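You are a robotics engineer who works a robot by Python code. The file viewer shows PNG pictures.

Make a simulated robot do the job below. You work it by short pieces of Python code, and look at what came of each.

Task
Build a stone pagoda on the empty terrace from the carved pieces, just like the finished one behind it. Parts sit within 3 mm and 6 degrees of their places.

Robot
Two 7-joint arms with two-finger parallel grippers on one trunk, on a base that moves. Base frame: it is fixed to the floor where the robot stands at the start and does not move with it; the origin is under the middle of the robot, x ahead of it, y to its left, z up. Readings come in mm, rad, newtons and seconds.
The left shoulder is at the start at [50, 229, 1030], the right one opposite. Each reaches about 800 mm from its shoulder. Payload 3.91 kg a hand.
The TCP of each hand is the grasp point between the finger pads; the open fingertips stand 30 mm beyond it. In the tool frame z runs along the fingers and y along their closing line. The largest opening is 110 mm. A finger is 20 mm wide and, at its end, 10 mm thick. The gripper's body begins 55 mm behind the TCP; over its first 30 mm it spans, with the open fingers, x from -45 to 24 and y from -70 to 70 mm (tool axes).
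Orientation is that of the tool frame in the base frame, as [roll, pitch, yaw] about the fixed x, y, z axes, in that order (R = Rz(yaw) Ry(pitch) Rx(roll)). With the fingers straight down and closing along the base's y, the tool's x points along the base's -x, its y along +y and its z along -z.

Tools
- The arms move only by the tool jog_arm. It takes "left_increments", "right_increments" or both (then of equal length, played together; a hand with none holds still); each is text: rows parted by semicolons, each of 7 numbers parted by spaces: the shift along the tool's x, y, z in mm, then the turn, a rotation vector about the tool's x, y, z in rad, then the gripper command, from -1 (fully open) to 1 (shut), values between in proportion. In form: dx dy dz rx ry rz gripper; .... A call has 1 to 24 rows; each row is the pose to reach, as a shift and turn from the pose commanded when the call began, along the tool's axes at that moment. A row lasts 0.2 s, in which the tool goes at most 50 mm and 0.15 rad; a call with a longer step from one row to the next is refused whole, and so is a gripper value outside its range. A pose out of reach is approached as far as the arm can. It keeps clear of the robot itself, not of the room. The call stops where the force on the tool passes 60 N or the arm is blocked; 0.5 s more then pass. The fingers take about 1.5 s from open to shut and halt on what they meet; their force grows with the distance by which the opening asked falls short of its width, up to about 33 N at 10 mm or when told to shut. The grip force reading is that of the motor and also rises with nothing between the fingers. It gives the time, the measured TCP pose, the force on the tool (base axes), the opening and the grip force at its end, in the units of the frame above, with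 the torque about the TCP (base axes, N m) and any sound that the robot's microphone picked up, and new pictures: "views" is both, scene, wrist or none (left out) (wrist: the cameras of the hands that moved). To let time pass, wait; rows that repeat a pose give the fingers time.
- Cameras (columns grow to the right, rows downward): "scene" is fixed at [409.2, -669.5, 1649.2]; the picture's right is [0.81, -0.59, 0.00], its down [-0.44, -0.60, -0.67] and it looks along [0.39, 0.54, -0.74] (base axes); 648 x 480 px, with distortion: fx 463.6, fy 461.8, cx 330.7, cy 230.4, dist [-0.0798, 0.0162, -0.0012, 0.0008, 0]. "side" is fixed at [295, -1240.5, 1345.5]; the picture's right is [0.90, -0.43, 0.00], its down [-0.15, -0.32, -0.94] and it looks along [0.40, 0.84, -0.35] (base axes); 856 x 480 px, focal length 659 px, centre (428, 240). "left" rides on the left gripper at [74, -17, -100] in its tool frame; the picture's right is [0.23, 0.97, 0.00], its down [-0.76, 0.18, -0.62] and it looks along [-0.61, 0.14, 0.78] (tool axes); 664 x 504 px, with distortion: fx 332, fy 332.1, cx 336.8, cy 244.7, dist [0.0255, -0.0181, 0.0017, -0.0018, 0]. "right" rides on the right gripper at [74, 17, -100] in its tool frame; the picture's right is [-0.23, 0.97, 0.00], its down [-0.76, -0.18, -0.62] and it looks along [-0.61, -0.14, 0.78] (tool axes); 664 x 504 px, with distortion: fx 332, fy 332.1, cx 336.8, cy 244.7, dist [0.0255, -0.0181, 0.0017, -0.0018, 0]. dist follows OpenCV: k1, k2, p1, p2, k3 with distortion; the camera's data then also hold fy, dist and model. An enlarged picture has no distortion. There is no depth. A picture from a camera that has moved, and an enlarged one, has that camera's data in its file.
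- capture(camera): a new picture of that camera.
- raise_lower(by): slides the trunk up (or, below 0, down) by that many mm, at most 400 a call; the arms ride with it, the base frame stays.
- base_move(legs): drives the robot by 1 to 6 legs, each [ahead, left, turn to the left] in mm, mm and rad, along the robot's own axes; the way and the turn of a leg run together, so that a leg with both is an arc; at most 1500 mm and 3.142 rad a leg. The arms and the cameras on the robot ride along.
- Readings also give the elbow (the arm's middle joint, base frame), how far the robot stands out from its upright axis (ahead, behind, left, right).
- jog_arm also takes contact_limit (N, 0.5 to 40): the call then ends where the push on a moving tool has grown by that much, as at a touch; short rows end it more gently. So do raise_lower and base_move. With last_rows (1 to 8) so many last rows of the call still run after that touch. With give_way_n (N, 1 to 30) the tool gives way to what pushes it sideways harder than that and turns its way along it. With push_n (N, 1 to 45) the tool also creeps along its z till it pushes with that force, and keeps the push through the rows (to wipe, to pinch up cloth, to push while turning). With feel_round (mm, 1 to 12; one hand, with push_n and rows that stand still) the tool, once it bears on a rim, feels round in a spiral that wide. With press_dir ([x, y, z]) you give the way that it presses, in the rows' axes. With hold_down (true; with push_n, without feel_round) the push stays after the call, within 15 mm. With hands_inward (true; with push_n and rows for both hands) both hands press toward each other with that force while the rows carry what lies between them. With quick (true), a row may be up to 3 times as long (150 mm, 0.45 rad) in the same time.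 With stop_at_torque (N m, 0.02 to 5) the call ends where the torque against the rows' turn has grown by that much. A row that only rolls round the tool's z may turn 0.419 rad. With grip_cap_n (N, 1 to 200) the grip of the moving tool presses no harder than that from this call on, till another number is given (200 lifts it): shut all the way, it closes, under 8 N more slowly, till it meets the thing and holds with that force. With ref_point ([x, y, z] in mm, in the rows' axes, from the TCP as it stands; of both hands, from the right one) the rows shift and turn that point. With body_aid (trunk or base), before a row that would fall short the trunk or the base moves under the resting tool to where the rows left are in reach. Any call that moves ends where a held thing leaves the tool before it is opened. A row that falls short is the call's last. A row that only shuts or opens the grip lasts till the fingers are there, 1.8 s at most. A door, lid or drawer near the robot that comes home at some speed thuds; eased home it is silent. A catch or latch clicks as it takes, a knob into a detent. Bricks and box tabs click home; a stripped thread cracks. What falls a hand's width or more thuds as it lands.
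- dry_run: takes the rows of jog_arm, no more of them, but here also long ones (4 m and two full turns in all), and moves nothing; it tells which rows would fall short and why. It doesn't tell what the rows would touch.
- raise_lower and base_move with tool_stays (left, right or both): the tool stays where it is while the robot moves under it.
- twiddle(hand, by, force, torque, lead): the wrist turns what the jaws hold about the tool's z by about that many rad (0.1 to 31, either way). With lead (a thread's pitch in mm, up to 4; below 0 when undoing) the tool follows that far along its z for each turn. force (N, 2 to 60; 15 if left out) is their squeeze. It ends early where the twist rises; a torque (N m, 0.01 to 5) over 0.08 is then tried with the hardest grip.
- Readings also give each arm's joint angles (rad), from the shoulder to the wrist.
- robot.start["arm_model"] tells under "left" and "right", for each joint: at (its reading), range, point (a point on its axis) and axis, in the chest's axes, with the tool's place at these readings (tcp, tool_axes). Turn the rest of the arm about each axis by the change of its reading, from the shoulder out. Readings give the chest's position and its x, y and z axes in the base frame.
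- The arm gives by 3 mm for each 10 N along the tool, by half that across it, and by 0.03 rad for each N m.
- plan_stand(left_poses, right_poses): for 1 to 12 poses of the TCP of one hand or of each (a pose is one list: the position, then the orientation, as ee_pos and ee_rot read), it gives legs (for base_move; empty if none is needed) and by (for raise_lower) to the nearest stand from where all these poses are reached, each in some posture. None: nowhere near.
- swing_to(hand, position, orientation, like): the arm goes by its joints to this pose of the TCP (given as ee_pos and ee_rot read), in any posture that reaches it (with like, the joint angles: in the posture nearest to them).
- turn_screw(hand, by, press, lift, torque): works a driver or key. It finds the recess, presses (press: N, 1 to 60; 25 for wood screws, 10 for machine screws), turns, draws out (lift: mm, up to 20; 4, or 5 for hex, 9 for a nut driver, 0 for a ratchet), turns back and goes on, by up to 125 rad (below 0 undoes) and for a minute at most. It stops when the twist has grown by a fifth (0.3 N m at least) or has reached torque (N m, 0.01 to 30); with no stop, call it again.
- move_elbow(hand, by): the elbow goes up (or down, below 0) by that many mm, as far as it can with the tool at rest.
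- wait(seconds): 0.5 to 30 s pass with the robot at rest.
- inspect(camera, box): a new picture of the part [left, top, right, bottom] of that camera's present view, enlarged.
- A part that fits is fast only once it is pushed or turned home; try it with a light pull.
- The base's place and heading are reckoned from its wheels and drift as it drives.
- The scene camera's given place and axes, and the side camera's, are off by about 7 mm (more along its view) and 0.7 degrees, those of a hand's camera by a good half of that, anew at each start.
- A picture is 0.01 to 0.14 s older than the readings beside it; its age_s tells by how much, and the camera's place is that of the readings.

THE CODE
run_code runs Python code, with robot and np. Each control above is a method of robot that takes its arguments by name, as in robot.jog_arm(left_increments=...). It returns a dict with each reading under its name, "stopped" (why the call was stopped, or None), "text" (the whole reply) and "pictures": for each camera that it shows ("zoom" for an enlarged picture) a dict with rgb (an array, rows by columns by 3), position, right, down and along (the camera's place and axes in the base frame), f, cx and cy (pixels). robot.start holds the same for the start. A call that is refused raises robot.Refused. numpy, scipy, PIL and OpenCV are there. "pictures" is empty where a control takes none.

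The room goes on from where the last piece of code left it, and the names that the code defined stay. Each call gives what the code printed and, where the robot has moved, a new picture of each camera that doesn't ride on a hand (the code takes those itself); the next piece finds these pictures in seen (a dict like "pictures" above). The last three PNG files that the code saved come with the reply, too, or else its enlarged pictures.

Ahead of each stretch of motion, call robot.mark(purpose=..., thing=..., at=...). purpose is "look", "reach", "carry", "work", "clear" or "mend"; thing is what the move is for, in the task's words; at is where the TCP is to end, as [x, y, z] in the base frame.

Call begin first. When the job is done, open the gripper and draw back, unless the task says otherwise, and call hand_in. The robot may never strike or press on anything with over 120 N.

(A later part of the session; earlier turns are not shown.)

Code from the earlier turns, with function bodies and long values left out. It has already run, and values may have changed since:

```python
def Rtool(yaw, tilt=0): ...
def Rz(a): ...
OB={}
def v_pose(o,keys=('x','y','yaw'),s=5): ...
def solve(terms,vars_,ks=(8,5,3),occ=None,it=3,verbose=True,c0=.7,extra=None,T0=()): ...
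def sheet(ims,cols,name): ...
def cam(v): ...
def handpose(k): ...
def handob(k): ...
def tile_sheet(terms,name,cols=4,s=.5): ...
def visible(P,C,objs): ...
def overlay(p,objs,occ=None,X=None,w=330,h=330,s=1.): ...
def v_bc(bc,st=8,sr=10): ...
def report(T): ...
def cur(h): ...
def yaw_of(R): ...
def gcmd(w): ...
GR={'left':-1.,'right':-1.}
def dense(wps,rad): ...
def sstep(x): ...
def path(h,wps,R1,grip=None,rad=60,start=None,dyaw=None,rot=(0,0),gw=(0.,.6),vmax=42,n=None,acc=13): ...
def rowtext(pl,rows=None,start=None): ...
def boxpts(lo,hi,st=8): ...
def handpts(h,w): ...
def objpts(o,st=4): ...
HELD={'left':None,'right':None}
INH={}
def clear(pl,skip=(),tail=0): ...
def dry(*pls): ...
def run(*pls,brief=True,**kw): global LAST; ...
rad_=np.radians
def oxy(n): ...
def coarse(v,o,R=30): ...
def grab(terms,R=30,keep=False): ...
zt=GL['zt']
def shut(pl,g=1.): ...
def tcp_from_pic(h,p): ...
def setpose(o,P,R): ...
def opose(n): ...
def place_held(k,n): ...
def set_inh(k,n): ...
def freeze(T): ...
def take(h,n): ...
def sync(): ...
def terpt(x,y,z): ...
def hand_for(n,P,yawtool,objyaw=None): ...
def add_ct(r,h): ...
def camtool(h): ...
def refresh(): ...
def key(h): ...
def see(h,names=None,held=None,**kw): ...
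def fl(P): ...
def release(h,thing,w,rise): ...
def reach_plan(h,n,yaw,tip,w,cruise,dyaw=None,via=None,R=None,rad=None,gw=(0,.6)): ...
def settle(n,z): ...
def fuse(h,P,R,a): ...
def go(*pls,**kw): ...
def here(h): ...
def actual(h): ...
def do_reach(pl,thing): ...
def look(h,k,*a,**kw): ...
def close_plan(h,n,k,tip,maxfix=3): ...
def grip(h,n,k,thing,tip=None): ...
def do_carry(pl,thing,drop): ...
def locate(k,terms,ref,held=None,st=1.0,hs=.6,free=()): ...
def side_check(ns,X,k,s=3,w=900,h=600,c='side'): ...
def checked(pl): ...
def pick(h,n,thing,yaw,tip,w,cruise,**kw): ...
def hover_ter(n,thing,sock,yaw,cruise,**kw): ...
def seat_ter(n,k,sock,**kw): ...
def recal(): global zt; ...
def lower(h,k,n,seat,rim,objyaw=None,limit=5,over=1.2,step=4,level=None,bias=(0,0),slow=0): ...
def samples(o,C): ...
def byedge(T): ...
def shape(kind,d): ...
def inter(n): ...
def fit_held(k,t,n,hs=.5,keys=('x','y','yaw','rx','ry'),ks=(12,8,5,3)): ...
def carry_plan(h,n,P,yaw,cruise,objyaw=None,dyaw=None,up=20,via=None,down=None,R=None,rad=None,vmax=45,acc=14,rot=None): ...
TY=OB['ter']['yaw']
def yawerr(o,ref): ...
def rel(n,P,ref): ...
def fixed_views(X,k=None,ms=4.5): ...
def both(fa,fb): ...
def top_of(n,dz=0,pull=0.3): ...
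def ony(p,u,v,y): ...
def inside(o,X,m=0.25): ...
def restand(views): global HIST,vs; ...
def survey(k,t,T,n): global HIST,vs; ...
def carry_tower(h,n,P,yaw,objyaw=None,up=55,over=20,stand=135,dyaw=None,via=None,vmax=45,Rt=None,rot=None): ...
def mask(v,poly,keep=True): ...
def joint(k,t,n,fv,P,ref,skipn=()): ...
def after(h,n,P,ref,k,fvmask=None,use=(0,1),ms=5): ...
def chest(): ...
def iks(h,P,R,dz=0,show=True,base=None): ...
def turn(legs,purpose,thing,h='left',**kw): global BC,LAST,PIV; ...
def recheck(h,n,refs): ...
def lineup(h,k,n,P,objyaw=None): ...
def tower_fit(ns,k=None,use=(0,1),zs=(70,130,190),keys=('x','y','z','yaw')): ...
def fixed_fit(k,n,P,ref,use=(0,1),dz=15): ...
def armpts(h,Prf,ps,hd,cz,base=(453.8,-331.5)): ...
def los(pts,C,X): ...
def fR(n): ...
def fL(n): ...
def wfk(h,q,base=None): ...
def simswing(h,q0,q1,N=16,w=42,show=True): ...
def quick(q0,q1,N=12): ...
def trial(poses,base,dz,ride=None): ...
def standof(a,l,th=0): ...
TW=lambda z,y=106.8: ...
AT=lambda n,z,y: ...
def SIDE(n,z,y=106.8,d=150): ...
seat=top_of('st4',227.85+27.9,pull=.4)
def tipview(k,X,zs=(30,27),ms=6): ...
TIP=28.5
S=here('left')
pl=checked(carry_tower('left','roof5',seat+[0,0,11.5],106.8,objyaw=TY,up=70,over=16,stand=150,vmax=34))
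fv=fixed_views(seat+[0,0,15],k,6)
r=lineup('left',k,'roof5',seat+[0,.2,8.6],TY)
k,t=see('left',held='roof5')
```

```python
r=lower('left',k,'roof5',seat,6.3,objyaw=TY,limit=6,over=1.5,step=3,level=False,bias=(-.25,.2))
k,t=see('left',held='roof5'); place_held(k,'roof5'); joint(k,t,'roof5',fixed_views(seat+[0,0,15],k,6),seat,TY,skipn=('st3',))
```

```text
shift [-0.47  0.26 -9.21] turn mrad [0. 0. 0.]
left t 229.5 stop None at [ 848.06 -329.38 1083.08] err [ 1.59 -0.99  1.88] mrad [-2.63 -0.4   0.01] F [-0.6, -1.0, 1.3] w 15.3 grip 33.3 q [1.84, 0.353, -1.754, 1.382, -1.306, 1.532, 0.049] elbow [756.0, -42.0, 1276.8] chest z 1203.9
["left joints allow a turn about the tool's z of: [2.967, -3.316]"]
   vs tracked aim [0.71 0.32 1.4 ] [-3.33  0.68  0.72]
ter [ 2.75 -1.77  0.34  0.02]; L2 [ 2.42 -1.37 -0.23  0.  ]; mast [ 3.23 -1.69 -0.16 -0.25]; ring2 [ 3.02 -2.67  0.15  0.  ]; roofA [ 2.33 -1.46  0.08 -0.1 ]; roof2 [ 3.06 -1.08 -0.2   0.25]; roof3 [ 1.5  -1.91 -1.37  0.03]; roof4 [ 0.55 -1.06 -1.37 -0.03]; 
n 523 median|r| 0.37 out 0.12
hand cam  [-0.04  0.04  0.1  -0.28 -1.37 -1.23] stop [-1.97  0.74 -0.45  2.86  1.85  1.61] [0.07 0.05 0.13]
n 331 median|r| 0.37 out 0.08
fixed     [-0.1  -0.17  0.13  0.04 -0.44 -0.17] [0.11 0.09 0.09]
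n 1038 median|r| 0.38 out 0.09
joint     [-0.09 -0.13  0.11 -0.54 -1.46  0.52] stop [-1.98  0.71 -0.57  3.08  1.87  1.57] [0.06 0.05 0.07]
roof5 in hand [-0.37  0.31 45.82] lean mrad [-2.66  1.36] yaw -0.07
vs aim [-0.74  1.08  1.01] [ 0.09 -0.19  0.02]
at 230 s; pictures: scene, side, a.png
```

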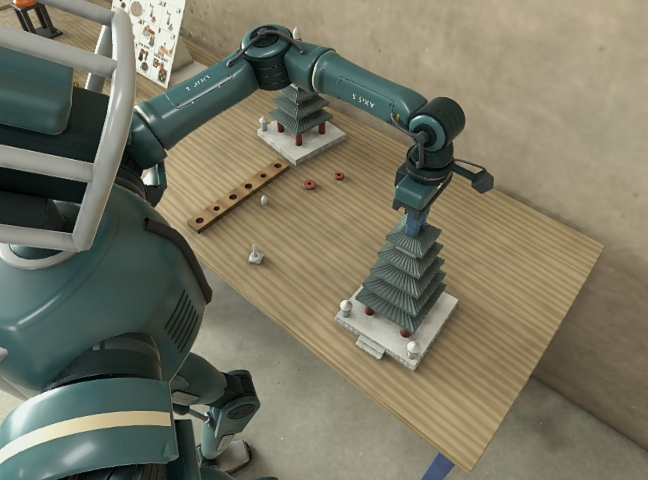

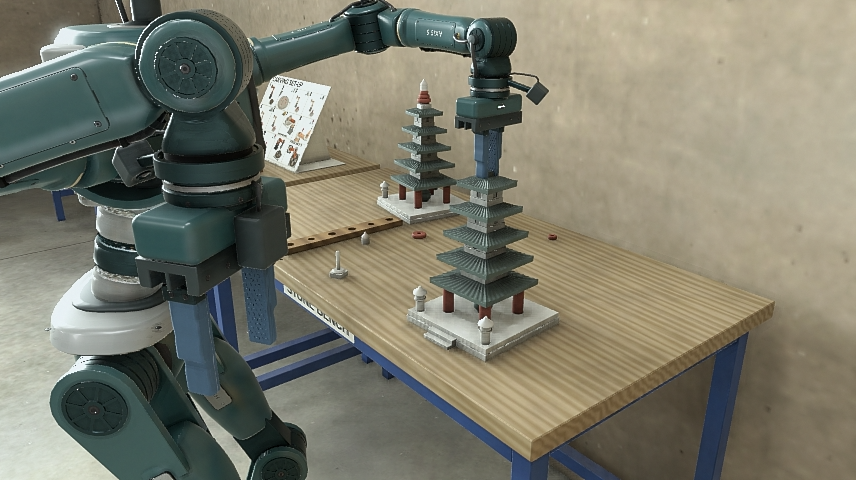

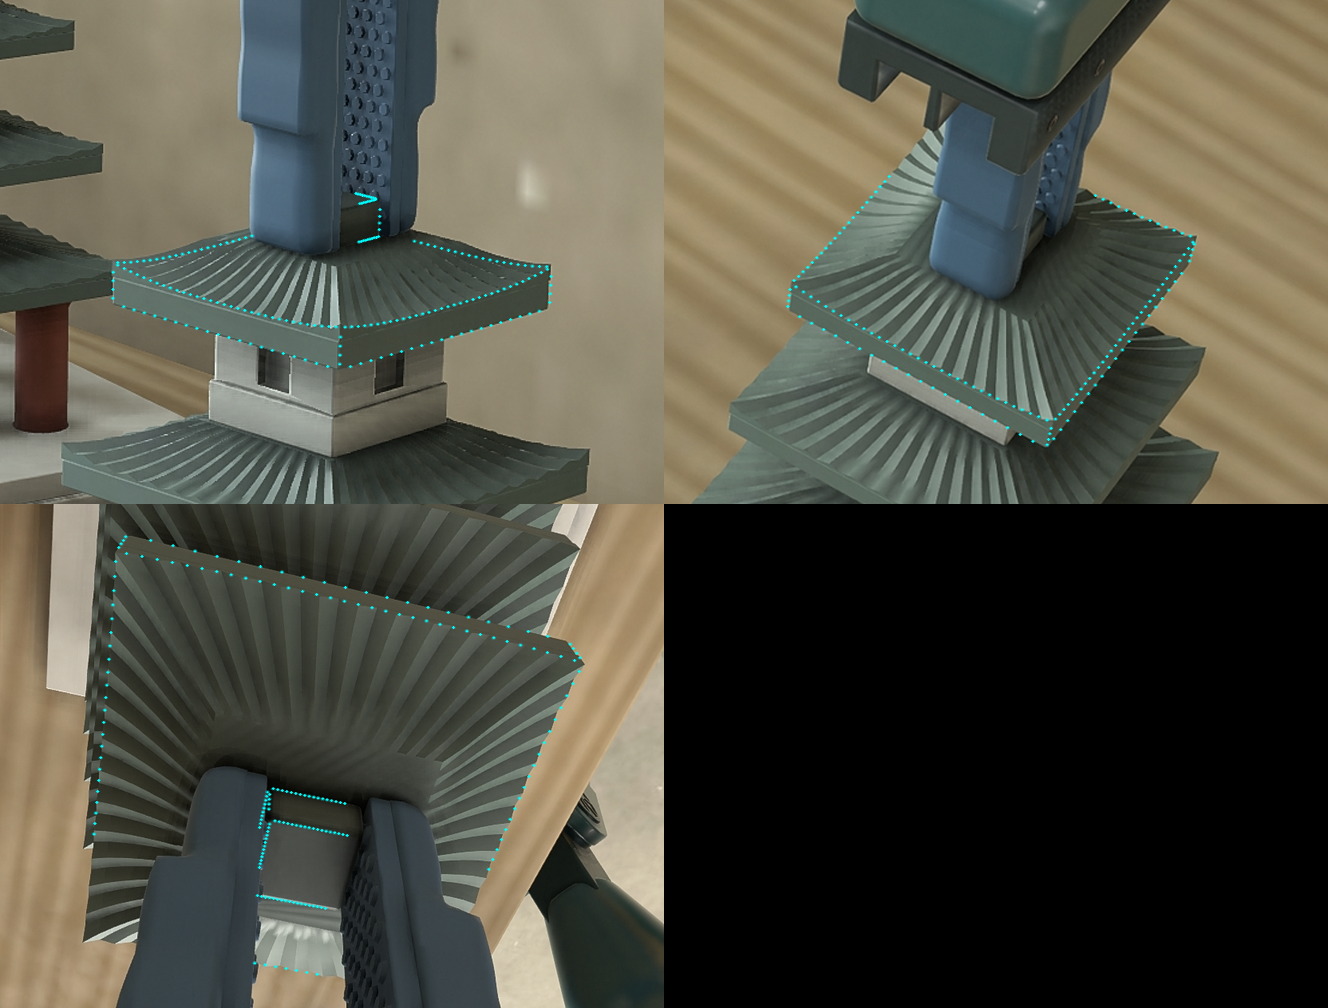

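```python
def release2(thing,w,rise,up0=0.,h='left'):
    S=here(h); g=gcmd(w); GR[h]=g; HELD[h]=None
    pl=path(h,[S[0]+[0,0,rise]],S[1],start=(S[0]+[0,0,up0],S[1])); pl['start']=S; pl['rows'].insert(0,(S[0]+[0,0,up0],S[1],g))
    robot.mark(purpose='clear',thing=thing,at=fl(pl['rows'][-1][0])); return go(pl)
r=release2('top roof',36,26,.8); settle('roof5',zt+255.85)
def from_tower(n,R,zt_,w,above=110,d=135,drop=0):
    S=here('left'); tgt=np.r_[oxy(n),zt+zt_]; u=np.r_[(tgt-S[0])[:2],0]; u/=np.linalg.norm(u)
    pl=path('left',[S[0]+u*d+[0,0,-drop],tgt+[0,0,above],tgt],R,grip=gcmd(w),start=S,rad=[(70,110),(110,above-50)],rot=(20,above-20)); clear(pl); return pl
pl=checked(from_tower('mast',Rtool(OB['mast']['yaw']+np.pi/2),TIP+5,50,above=115))
r=do_reach(pl,'mast'); assert not r['stopped']
k,t=see('left'); T=grab(t); survey(k,t,T,'mast')
```

```text
left t 231.2 stop None at [ 846.47 -329.   1106.79] err [-0.87  0.7  -0.89] mrad [ 0.47 -1.49  1.72] F [1.0, 0.2, -0.1] w 36.5 grip 0.0 q [1.876, 0.346, -1.731, 1.361, -1.281, 1.581, 0.044] elbow [754.7, -47.8, 1288.1] chest z 1203.8
["left joints allow a turn about the tool's z of: [2.967, -3.316]"]
   vs tracked aim [-0.87  0.7  -0.89] [ 0.47 -1.49  1.72]
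left 16 rows; near: {'fing-table': (3.5, 15), 'fing-mast': (10.0, 14), 'fing-roof5': (17.4, 0.5), 'body-mast': (32.7, 15), 'fing-st4': (35.2, 0.5)}
left t 234.9 stop None at [676.33 -20.74 814.95] err [ 0.12 -1.38  0.44] mrad [-0.59  0.41 -6.19] F [-0.1, 0.4, 0.5] w 49.8 grip 0.0 q [1.353, 1.354, -2.169, 2.257, -2.196, 1.009, 0.511] elbow [626.7, 222.0, 1174.6] chest z 1204.7
["left joints allow a turn about the tool's z of: [3.491, -2.443]"]
   vs tracked aim [ 0.12 -1.38  0.44] [-0.59  0.41 -6.19]
mast [ 0.05 -1.84 -0.2   0.27]; 
n 131 median|r| 0.25 out 0.07
stop [-0.02  1.32  0.24 -0.08  0.28  0.  ]
{(0, '+x'): (10, -0.2), (0, '-y'): (10, 0.2), (1, '+x'): (10, -0.8), (1, '-x'): (10, -0.1), (1, '-y'): (10, -1.0), (2, '+x'): (7, 0.4), (2, '-x'): (7, -0.1), (2, '-y'): (7, -0.1), (3, '+x'): (12, 1.5), (3, '-x'): (12, -0.2), (4, '+x'): (7, 0.0), (4, '+y'): (7, 0.1), (4, '-x'): (7, 0.2), (4, '-y'): (7, 0.0)}
mast in hand [ 1.29  0.5  35.87] lean mrad [-0.32  0.15] yaw 0.6
at 235 s; pictures: scene, side, 1060_zoom.png
```

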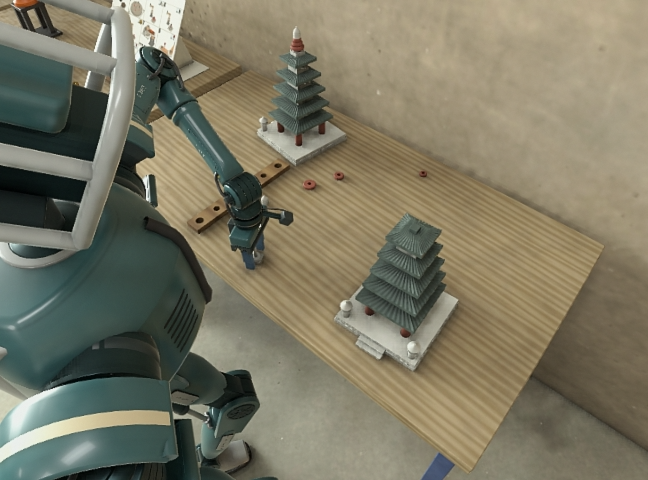

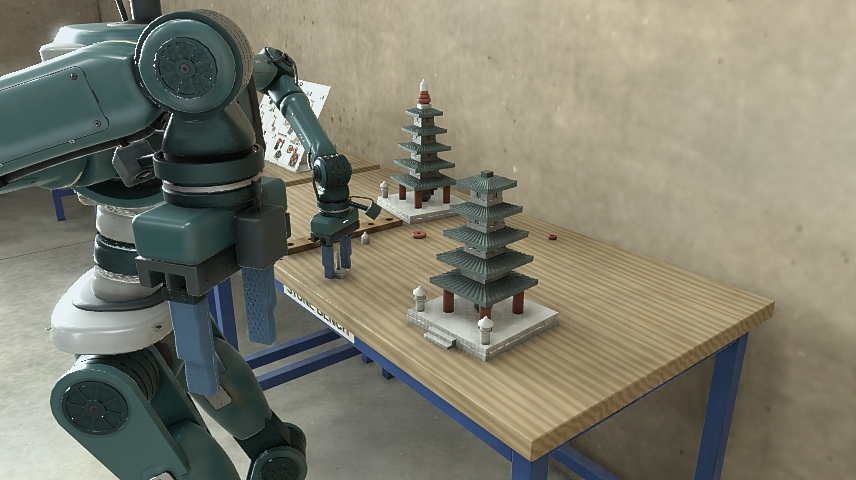

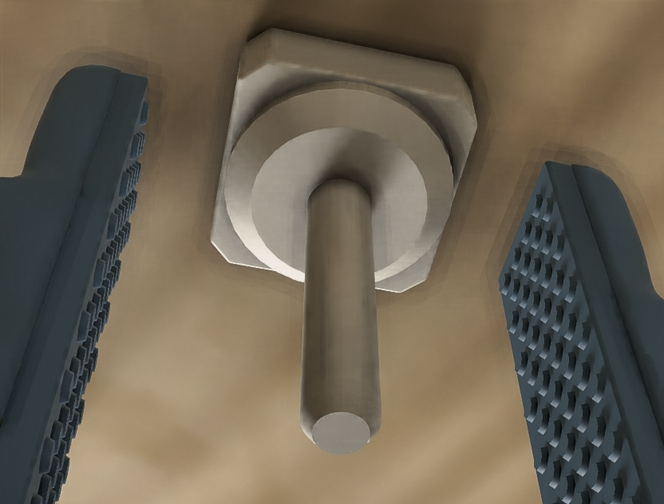

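```python
print(handpose(k)[0][2]-zt,OB['mast']['z']-zt,here('left')[0][2]-zt)
def lowgrip(n,k,thing,gap=1.0,zs=None):
    """sink the fingertips to gap above the table, centre on the part, shut"""
    P,R=handpose(k); p,Q=INH[n]; hz=(P[2]-zt) if zs is None else zs; d=np.array([p[0] if abs(p[0])>.7 else 0,p[1] if abs(p[1])>.3 else 0,hz-TIP-gap]); dy=0
    if OB[n]['kind']=='mast':
        dy=(OB[n]['yaw']-yaw_of(R)+np.pi/4)%(np.pi/2)-np.pi/4; dy=dy if abs(dy)>.008 else 0
    Pc,Rc=here('left'); P1=Pc+Rc@d; R1=Rz(dy)@Rc; print('line-up',d,dy)
    pl=dict(h='left',start=(Pc,Rc),rows=[(Pc+Rc@d*.75,R1,GR['left']+.02),(P1,R1,GR['left']+.1),(P1,R1,1.)])
    R2=Rz(dy)@R; po,Ro=opose(n); po[2]=zt; p=R2.T@(po-P-R@d); p[1]=0; INH[n]=(p,R2.T@Ro)
    robot.mark(purpose='reach',thing=thing,at=fl(P1)); r=go(pl); take('left',n); return r
r=lowgrip('mast',k,'mast',gap=1.0)
k,t=see('left',held='mast'); fit_held(k,t,'mast',keys=('x','y','yaw')); tipview(k,np.r_[oxy('mast'),zt+10])
```

```text
35.872115847676355 0.0 33.6317512417495
line-up [1.29 0.5  6.37] 0.010530609308558425
left t 236.2 stop None at [677.13 -19.74 810.85] err [0.48 1.36 2.58] mrad [-0.57 -1.13  1.14] F [0.6, 1.1, -0.2] w 28.9 grip 32.4 q [1.335, 1.337, -2.169, 2.238, -2.206, 0.995, 0.536] elbow [632.1, 219.0, 1171.8] chest z 1204.7
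["left joints allow a turn about the tool's z of: [3.665, -2.443]"]
   vs tracked aim [0.48 1.36 2.58] [-0.57 -1.13  1.14]
n 96 median|r| 0.19 out 0.11
mast in hand [ 0.07  0.4  29.56] lean mrad [-0.32  0.15] yaw -0.07
at 236 s; pictures: scene, side, a.png
```

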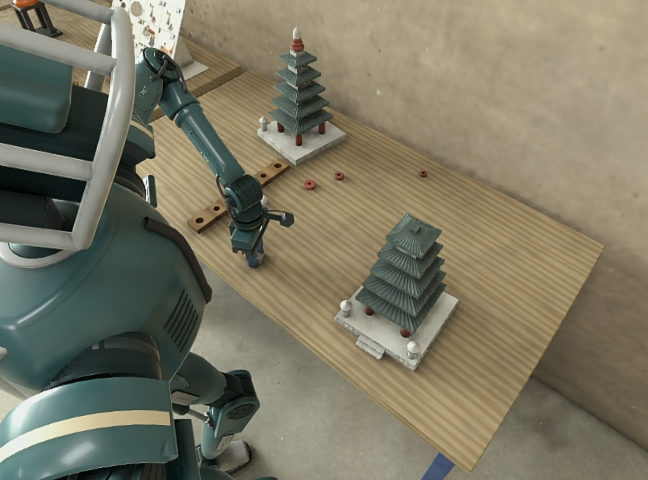

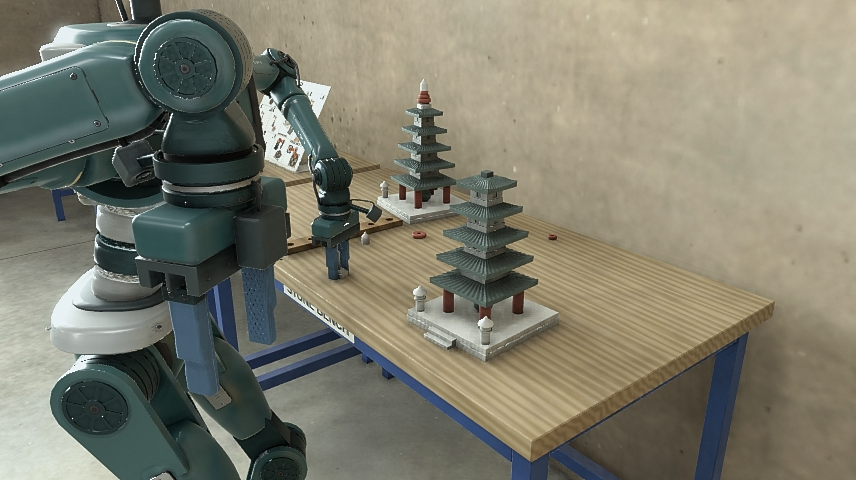

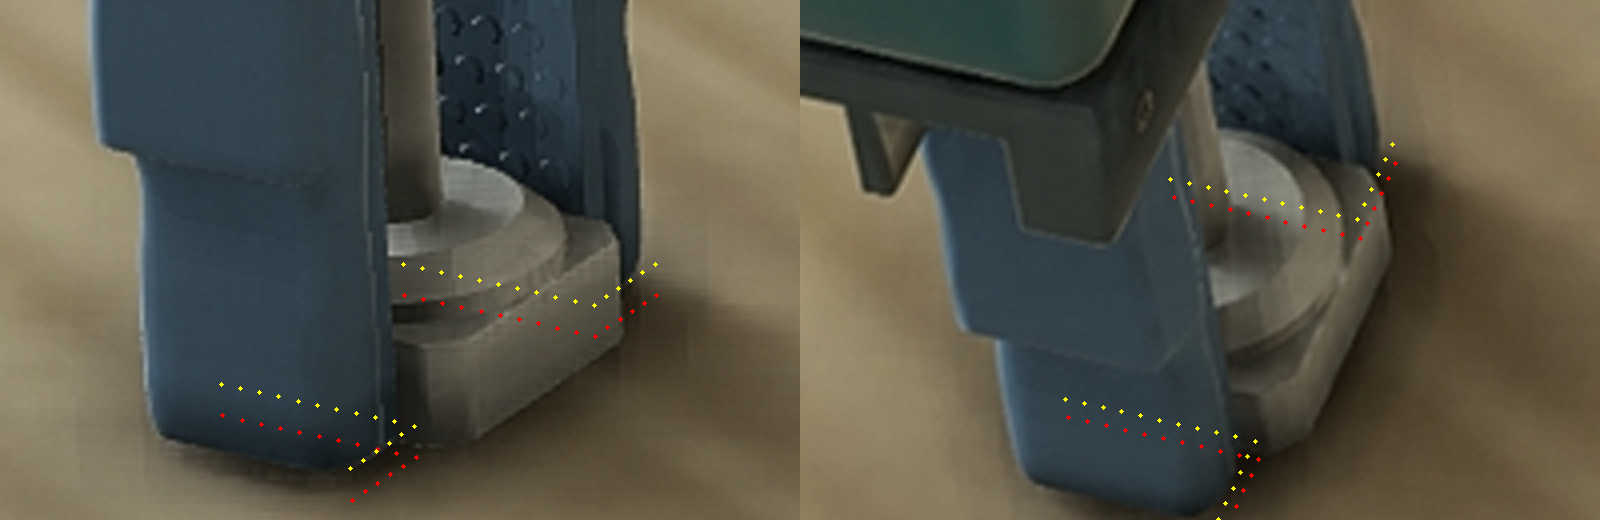

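```python
seat=top_of('roof5',255.85+17.1,pull=.25); print(seat-terpt(0,0,0))
pl=checked(carry_tower('left','mast',seat+[0,0,13.5],106.8,objyaw=TY,up=75,over=18,stand=130,vmax=40))
r=do_carry(pl,'mast',13.5); assert not r['stopped']
k,t=see('left',held='mast'); fit_held(k,t,'mast',hs=1.0); fv=fixed_views(seat+[0,0,25],k,6)
joint(k,t,'mast',fv,seat,TY,skipn=('st3','st4'))
```

```text
[ -0.01  -0.02 272.95]
left 17 rows; near: {'held-roof5': (5.0, 16), 'fing-table': (5.2, 0), 'held-table': (5.7, 0), 'fing-roof5': (8.4, 16), 'held-st4': (24.5, 16), 'fing-st4': (24.7, 16)}
left t 240.1 stop None at [ 847.56 -328.69 1096.19] err [ 0.91 -0.8  -0.84] mrad [ 2.01 -1.87  5.16] F [0.0, -0.3, -0.5] w 28.9 grip 33.1 q [1.789, 0.365, -1.642, 1.384, -1.375, 1.616, 0.07] elbow [761.0, -42.1, 1270.9] chest z 1205.7
["left joints allow a turn about the tool's z of: [2.967, -2.967]"]
   vs tracked aim [ 0.91 -0.8  -0.84] [ 2.01 -1.87  5.16]
n 67 median|r| 0.19 out 0.13
mast in hand [ 0.99  0.17 30.47] lean mrad [-33.39   9.04] yaw -0.36
ter [ 0.85 -1.74 -0.08  0.18]; ring1 [-0.68 -2.42  0.06  0.  ]; ring2 [-0.14 -2.44  0.19  0.  ]; roofA [ 0.55 -1.33 -0.23  0.07]; roof2 [ 1.6  -0.94 -0.22  0.42]; roof3 [ 0.93 -1.7  -0.06  0.06]; roof4 [ 0.7  -1.07 -0.19  0.02]; roof5 [ 0.29 -1.25 -0.22 -0.01]; 
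n 494 median|r| 0.4 out 0.15
hand cam  [  0.29   0.96  12.03 -26.2  -18.75  -0.59] stop [-0.34  1.07  0.42  1.2   1.15 -1.08] [0.07 0.03 0.13]
n 74 median|r| 0.42 out 0.16
fixed     [  0.55   1.8   10.2  -24.68 -17.01  -0.42] [0.28 0.18 0.13]
n 642 median|r| 0.37 out 0.13
joint     [-0.34  1.74 10.42 -4.21  1.23  5.17] stop [-0.34  1.07  0.45  1.16  1.14 -1.08] [0.1  0.08 0.1 ]
mast in hand [ 0.06  0.53 32.12] lean mrad [-6.46 -3.58] yaw -0.04
vs aim [-0.5   1.93 -0.27] [2.15 0.02 2.98]
at 240 s; pictures: scene, side, a.png
```

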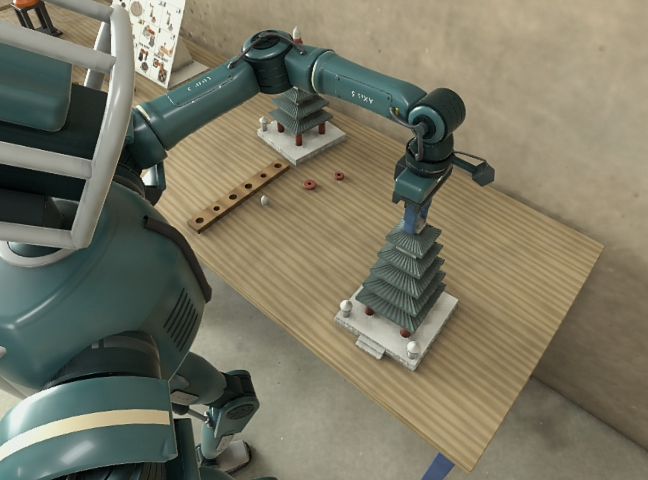

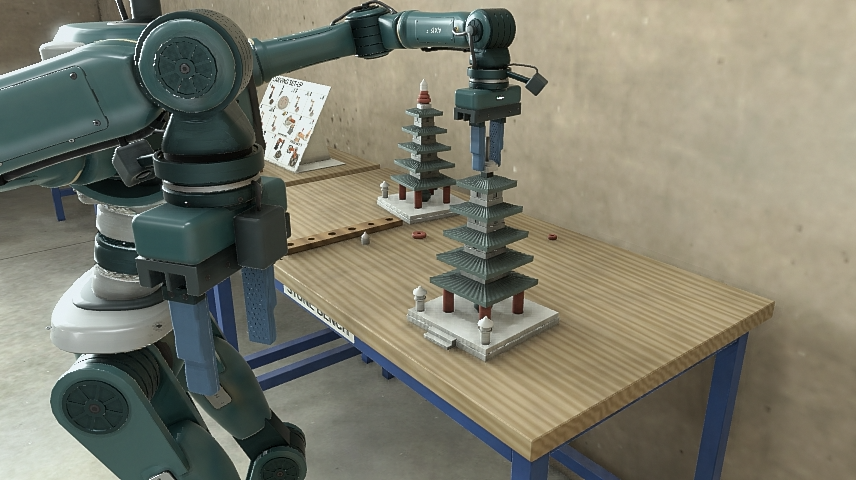

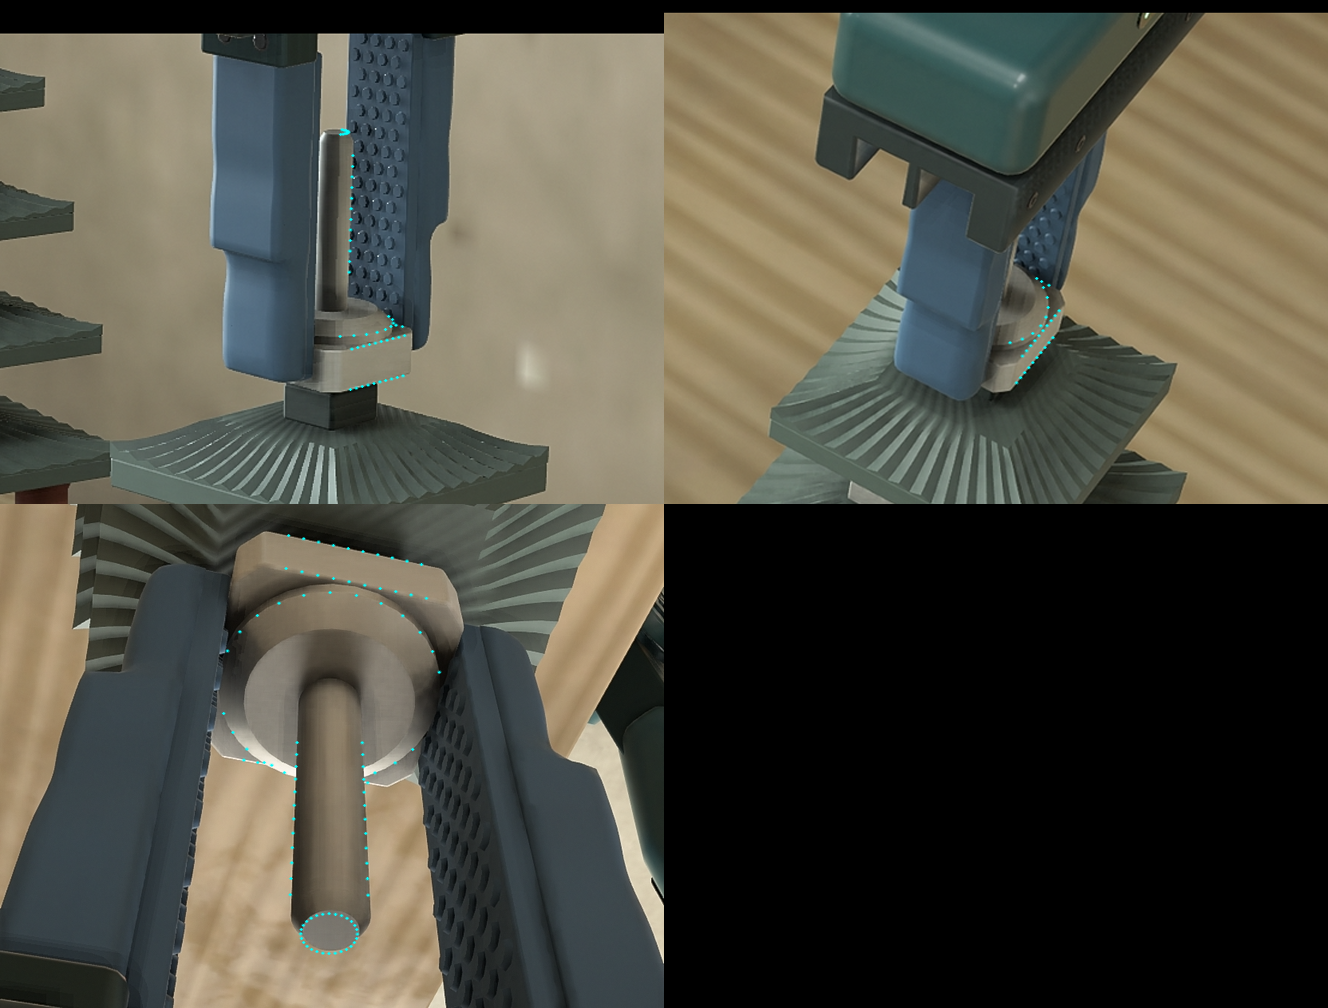

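```python
r5=OB['roof5']; TU,sd=solve([(v,r5) for v in fv],v_pose(r5,('x','y','z','yaw'),1),ks=(5,3),it=2); print('roof5',rel('roof5',terpt(0,0,0),TY))
print('mast',rel('mast',terpt(0,0,0),TY))
sheet([overlay(cam(v),[OB['mast'],r5],[OB['mast'],r5],terpt(0,0,290),800,640,3) for v in fv],2,'a.png')
```

```text
n 367 median|r| 0.4 out 0.09
roof5 [ -0.64  -0.54 255.88   0.     0.    -0.59]
mast [ -0.35   1.72 283.37  -4.21   1.23   5.17]
at 240 s; pictures: a.png
```

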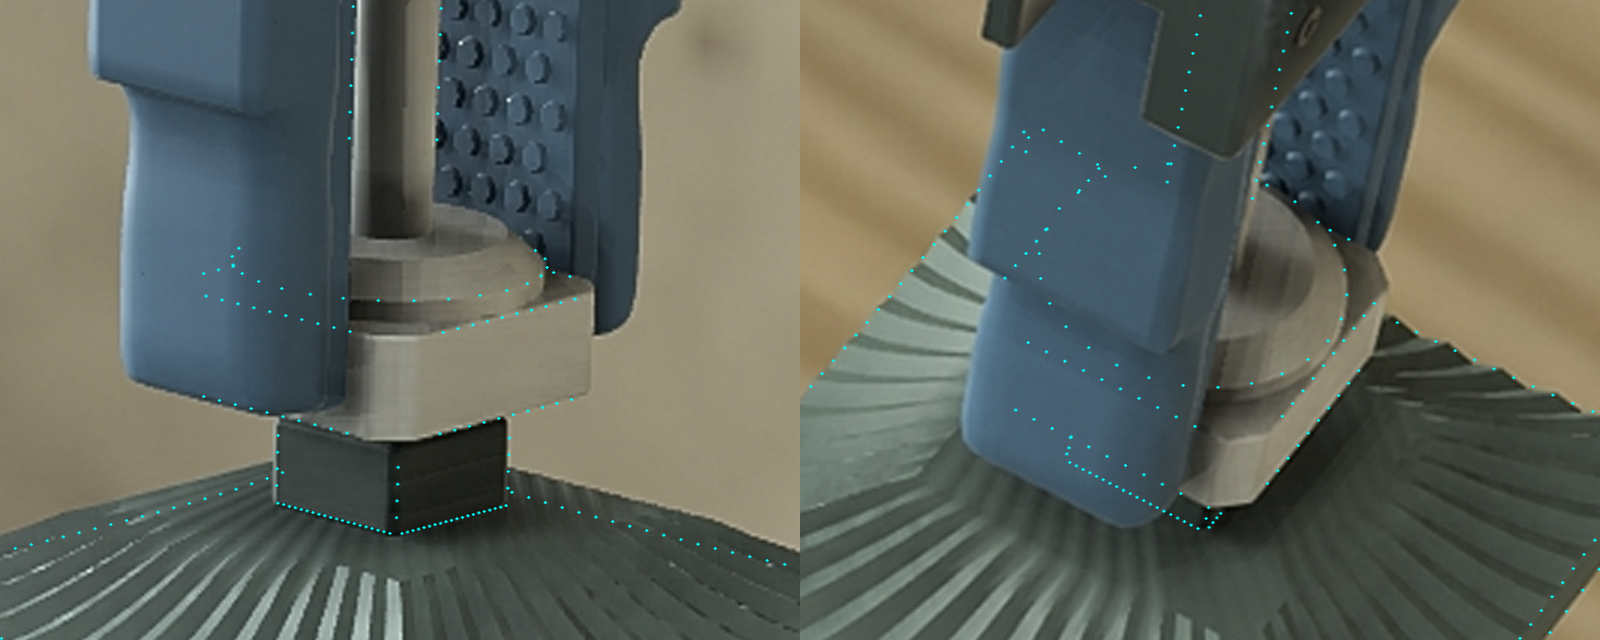

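```python
seat=terpt(0,0,272.95)+[-.35,-.3,0]
r=lineup('left',k,'mast',seat+[0,.1,10.8],TY)
k,t=see('left',held='mast'); place_held(k,'mast'); fv=fixed_views(seat+[0,0,25],k,6); joint(k,t,'mast',fv,seat,TY,skipn=('st3','st4'))
```

```text
shift [-0.   -1.93  0.38]
left t 240.6 stop None at [ 847.17 -328.69 1097.29] err [ 0.74 -0.56  0.4 ] mrad [-2.67 -1.9  -4.19] F [-0.4, -0.4, 0.1] w 28.9 grip 33.2 q [1.789, 0.36, -1.641, 1.377, -1.374, 1.618, 0.059] elbow [760.7, -42.5, 1269.3] chest z 1205.7
["left joints allow a turn about the tool's z of: [2.967, -2.967]"]
   vs tracked aim [0.25 1.36 0.13] [-0.52 -1.88 -1.21]
ter [ 0.09 -2.96  0.21  0.12]; ring2 [-0.69 -4.5   0.05  0.  ]; roofA [-0.06 -2.62  0.04 -0.  ]; roof2 [ 1.07 -2.17 -0.34  0.35]; roof3 [ 0.48 -2.57 -0.02 -0.25]; roof4 [ 1.53 -1.84  0.9  -0.05]; roof5 [ 0.53 -1.92  0.36 -0.01]; 
n 506 median|r| 0.32 out 0.1
hand cam  [-0.28 -0.12 11.16 -3.79  0.13 -4.79] stop [-0.58  1.77 -0.27  3.28 -1.93 -0.45] [0.06 0.04 0.12]
n 76 median|r| 0.22 out 0.05
fixed     [ 0.14  0.45 11.41 -3.34  0.78 -4.6 ] [0.22 0.16 0.14]
n 620 median|r| 0.36 out 0.1
joint     [-0.    0.2  11.41 -5.88  1.93 -1.8 ] stop [-0.56  1.79 -0.14  3.11 -1.84 -0.47] [0.13 0.12 0.1 ]
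mast in hand [-0.16  0.19 31.99] lean mrad [-7.82 -5.77] yaw 0.13
vs aim [-0.87  1.3   0.17] [ 2.55 -0.47 -1.47]
at 241 s; pictures: scene, side, a.png
```

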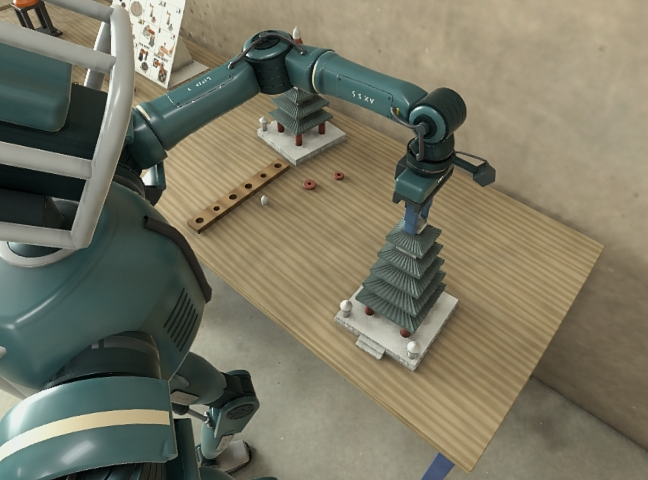

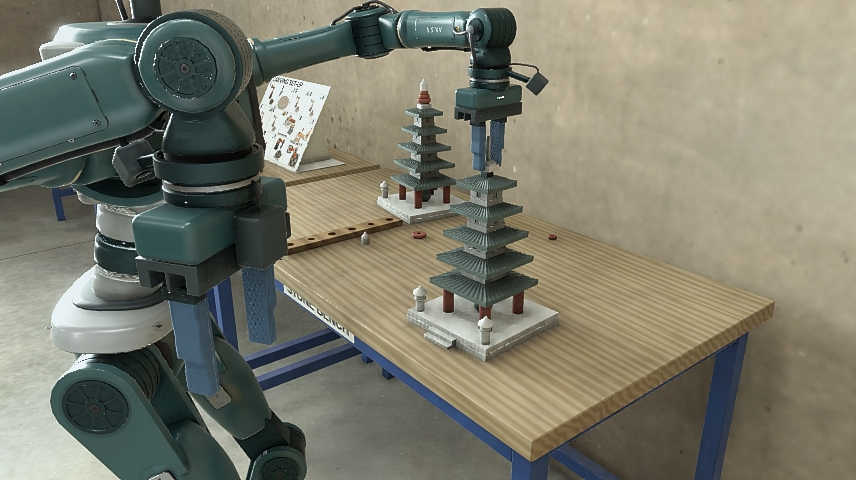

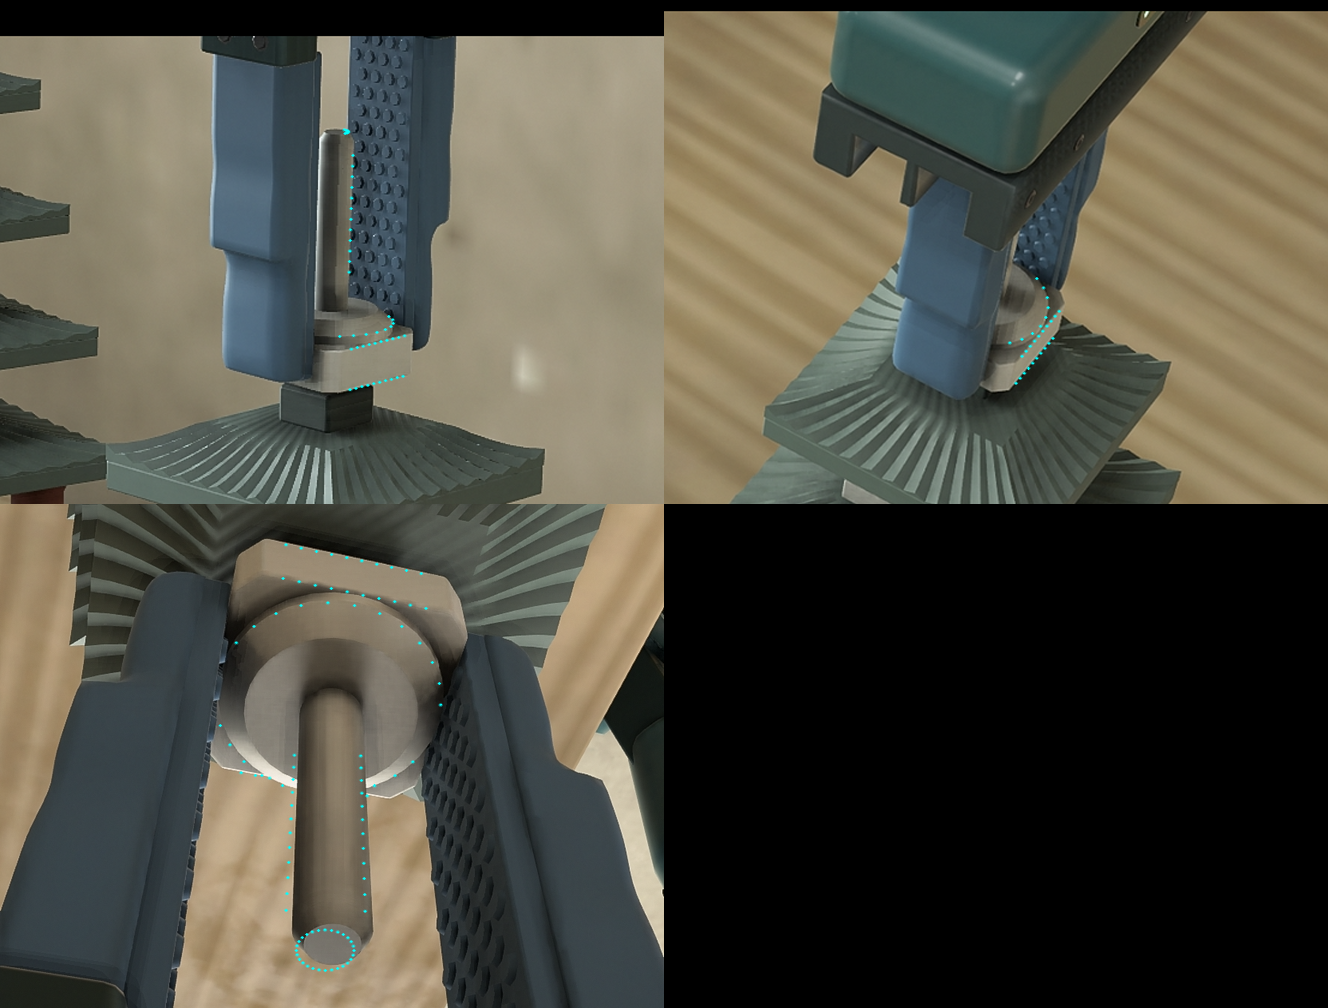

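```python
r=lower('left',k,'mast',seat,9,objyaw=None,limit=6,over=1.8,step=2.5,level=False,bias=(0,.25))
k,t=see('left',held='mast'); place_held(k,'mast'); fv=fixed_views(seat+[0,0,25],k,6)
for v in fv: v['occ']=list(OB.values())+[handob(k)]
joint(k,t,'mast',fv,seat,TY,skipn=('st3','st4'))
```

```text
shift [  0.     0.05 -11.41] turn mrad [0. 0. 0.]
left t 242.2 stop None at [ 847.46 -330.09 1085.48] err [ 1.34 -1.79  1.33] mrad [-4.83 -1.41  0.62] F [-1.3, -0.8, 2.6] w 28.9 grip 32.9 q [1.77, 0.361, -1.649, 1.386, -1.389, 1.597, 0.063] elbow [761.6, -44.9, 1264.2] chest z 1205.8
["left joints allow a turn about the tool's z of: [2.967, -2.967]"]
   vs tracked aim [ 0.47 -0.46  1.5 ] [-2.28 -1.88 -0.85]
ter [ 2.28 -2.95  0.25  0.2 ]; L2 [ 2.37 -2.62  0.    0.  ]; ring2 [ 1.36 -3.78  0.17  0.  ]; roofA [ 1.86 -2.55 -0.02  0.06]; roof2 [ 2.6  -2.21 -0.58  0.37]; roof3 [ 3.15 -2.38  1.18 -0.24]; roof4 [-0.42 -2.6  -0.75  0.1 ]; roof5 [ 1.74 -1.96  0.13  0.07]; 
n 525 median|r| 0.35 out 0.11
hand cam  [ 0.1  -0.06 -0.56 -6.74  1.13 -0.49] stop [-1.66  1.86 -0.12  2.79  1.48 -1.  ] [0.06 0.03 0.1 ]
n 77 median|r| 0.25 out 0.04
fixed     [ 0.29 -0.38 -0.24 -6.69  1.13 -0.39] [0.22 0.16 0.13]
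n 702 median|r| 0.37 out 0.1
joint     [-0.   -0.45 -0.12  7.12  1.48  0.43] stop [-1.65  1.87 -0.01  2.68  1.56 -1.02] [0.08 0.08 0.1 ]
mast in hand [ 0.18  0.4  31.67] lean mrad [ 5.66 -2.04] yaw 0.19
vs aim [-0.78  1.05  1.52] [ 1.57 -1.18 -0.17]
at 242 s; pictures: scene, side, a.png
```

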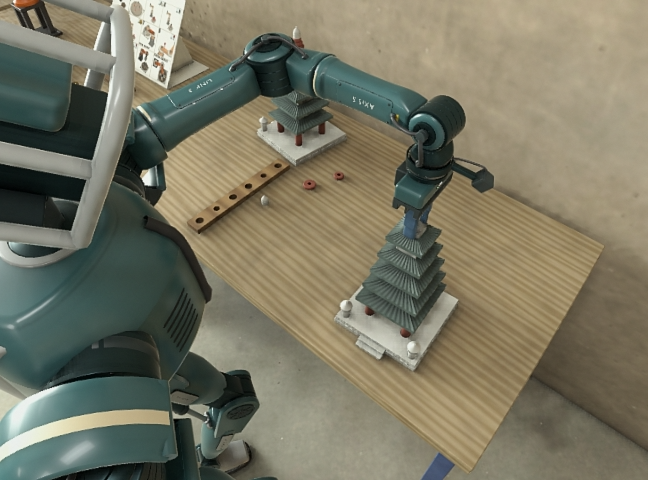

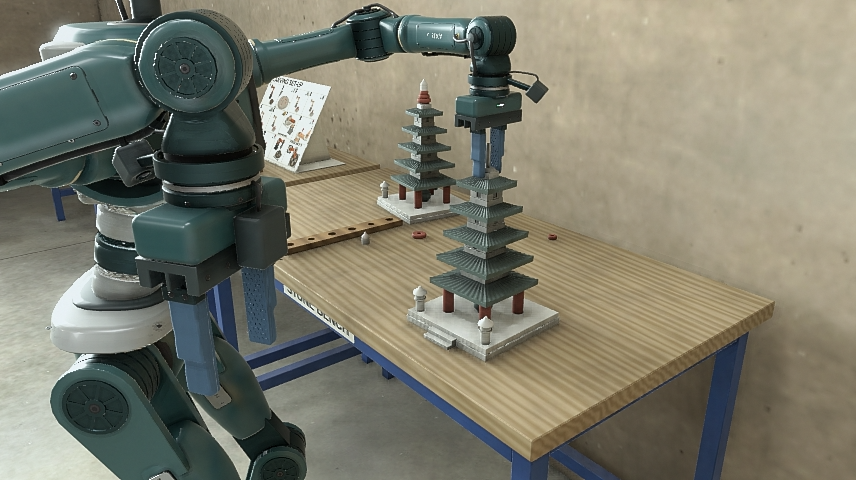

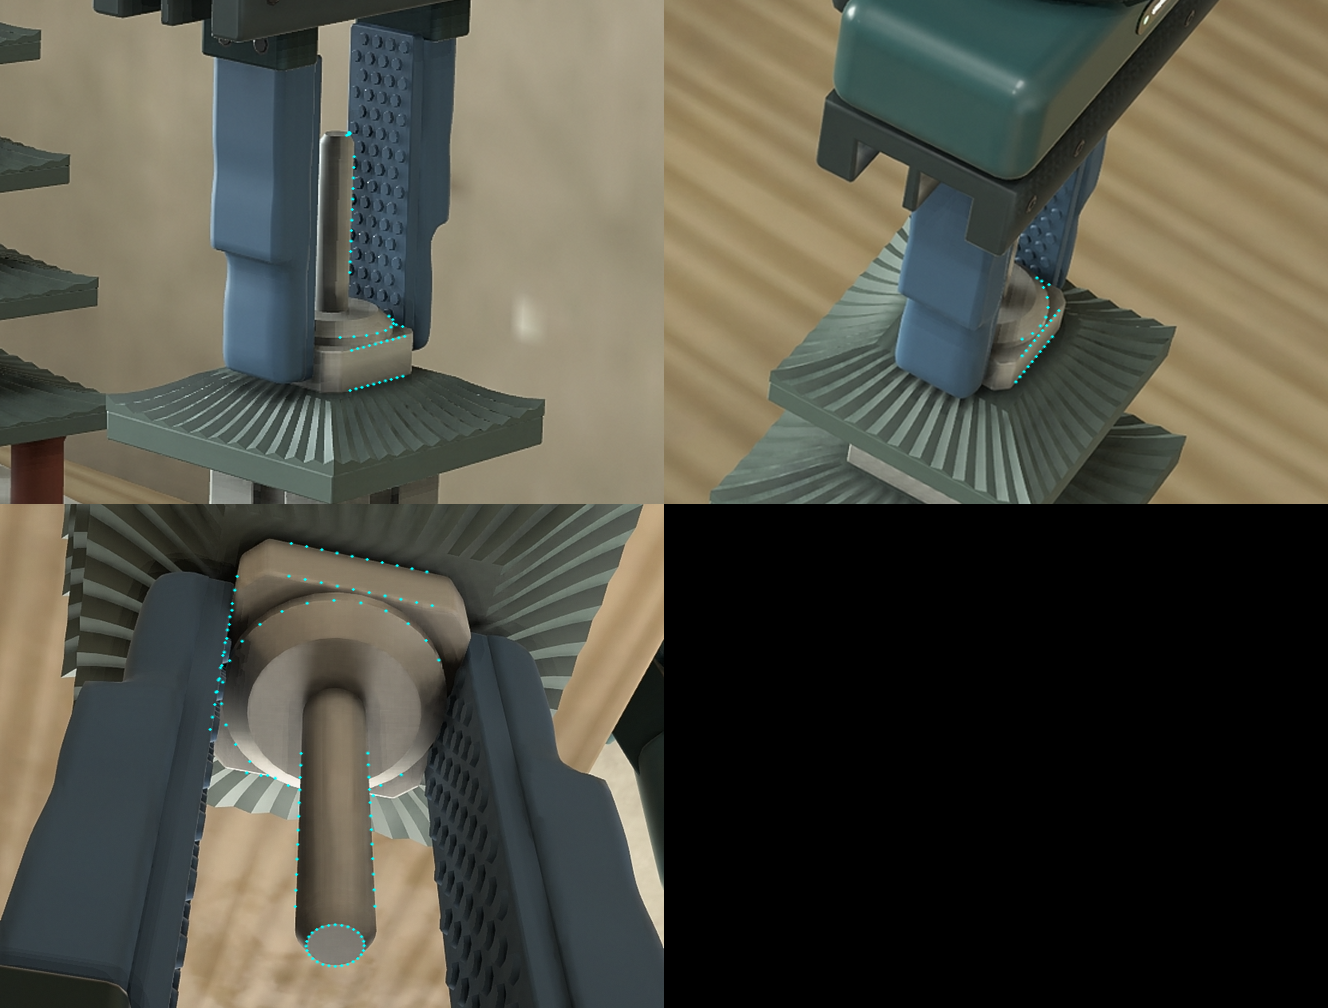

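```python
r=release2('mast',54,66,.8); settle('mast',zt+272.85)
V=tower_fit(['roof5','mast'],None,zs=(285,)) if False else None
pl=checked(from_tower('ring1',Rtool(rad_(112)),TIP+5,55,above=100,d=150,drop=10))
r=do_reach(pl,'largest ring'); assert not r['stopped']
k,t=see('left'); T=grab(t); survey(k,t,T,'ring1'); print(handpose(k)[0][2]-zt,here('left')[0][2]-zt)
V=tower_fit(['roof4','roof5','mast'],None,zs=(280,))
sheet([overlay(cam(v),[OB[n] for n in ['roof5','mast']],v['occ'],terpt(0,0,290),664,504,1.5) for v in V]+[overlay(cam(v),[o],v['occ']) for v,o in t if o['name']=='ring1'] if False else [overlay(cam(v),[OB[n] for n in ['roof5','mast']],v['occ'],terpt(0,0,290),664,504,1.5) for v in V]+[overlay(cam(v),[o],v['occ']) for v,o in t if v['name']=='ring1'],2,'a.png')
```

```text
left t 244.3 stop None at [ 845.29 -328.82 1149.39] err [-1.7  0.8 -0.6] mrad [-2.28 -1.89  0.15] F [0.5, 0.3, -0.8] w 53.8 grip 0.0 q [1.864, 0.335, -1.592, 1.314, -1.323, 1.71, 0.038] elbow [755.6, -48.7, 1293.2] chest z 1205.7
["left joints allow a turn about the tool's z of: [2.967, -3.316]"]
   vs tracked aim [-1.7  0.8 -0.6] [-2.28 -1.89  0.15]
left 19 rows; near: {'fing-table': (3.5, 18), 'fing-ring1': (9.9, 17.5), 'fing-mast': (18.5, 1), 'fing-ring2': (36.4, 18)}
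left t 248.5 stop None at [927.87 114.77 813.89] err [ 1.67 -1.58 -0.62] mrad [1.07 4.63 2.05] F [-0.7, 0.2, 0.3] w 53.8 grip 0.0 q [1.267, 1.126, -1.834, 1.131, -1.454, 1.033, -0.869] elbow [676.6, 176.4, 1156.5] chest z 1205.9
["left joints allow a turn about the tool's z of: [2.094, -3.84]"]
   vs tracked aim [ 1.67 -1.58 -0.62] [1.07 4.63 2.05]
ring1 [-0.46 -0.33  0.15  0.  ]; ring2 [ 0.64 -0.12 -0.5   0.  ]; 
n 133 median|r| 0.82 out 0.3
stop [-0.09  0.33 -0.05  0.02 -0.26  0.08]
{(1, '+x'): (6, 1.2), (1, '+y'): (11, -1.8), (1, '-x'): (7, -1.1), (1, '-y'): (8, 0.4), (2, '+x'): (7, -1.5), (2, '+y'): (7, 0.1), (2, '-x'): (7, -0.0), (2, '-y'): (7, -1.7), (3, '+x'): (6, -0.8), (3, '+y'): (7, 0.2), (3, '-x'): (7, -0.0), (3, '-y'): (6, 0.3)}
ring1 in hand [-0.62  1.   33.24] lean mrad [-4.64  3.61] yaw -22.04
33.23373688268998 33.31299232912636
n 722 median|r| 0.34 out 0.05
   roof4 [ -0.08  -0.04 210.86   0.     0.     2.32]
   roof5 [ -0.6   -0.49 255.79   0.     0.    -0.37]
   mast [ -0.33  -0.89 272.81   0.     0.    -3.47]
at 249 s; pictures: scene, side, a.png
```

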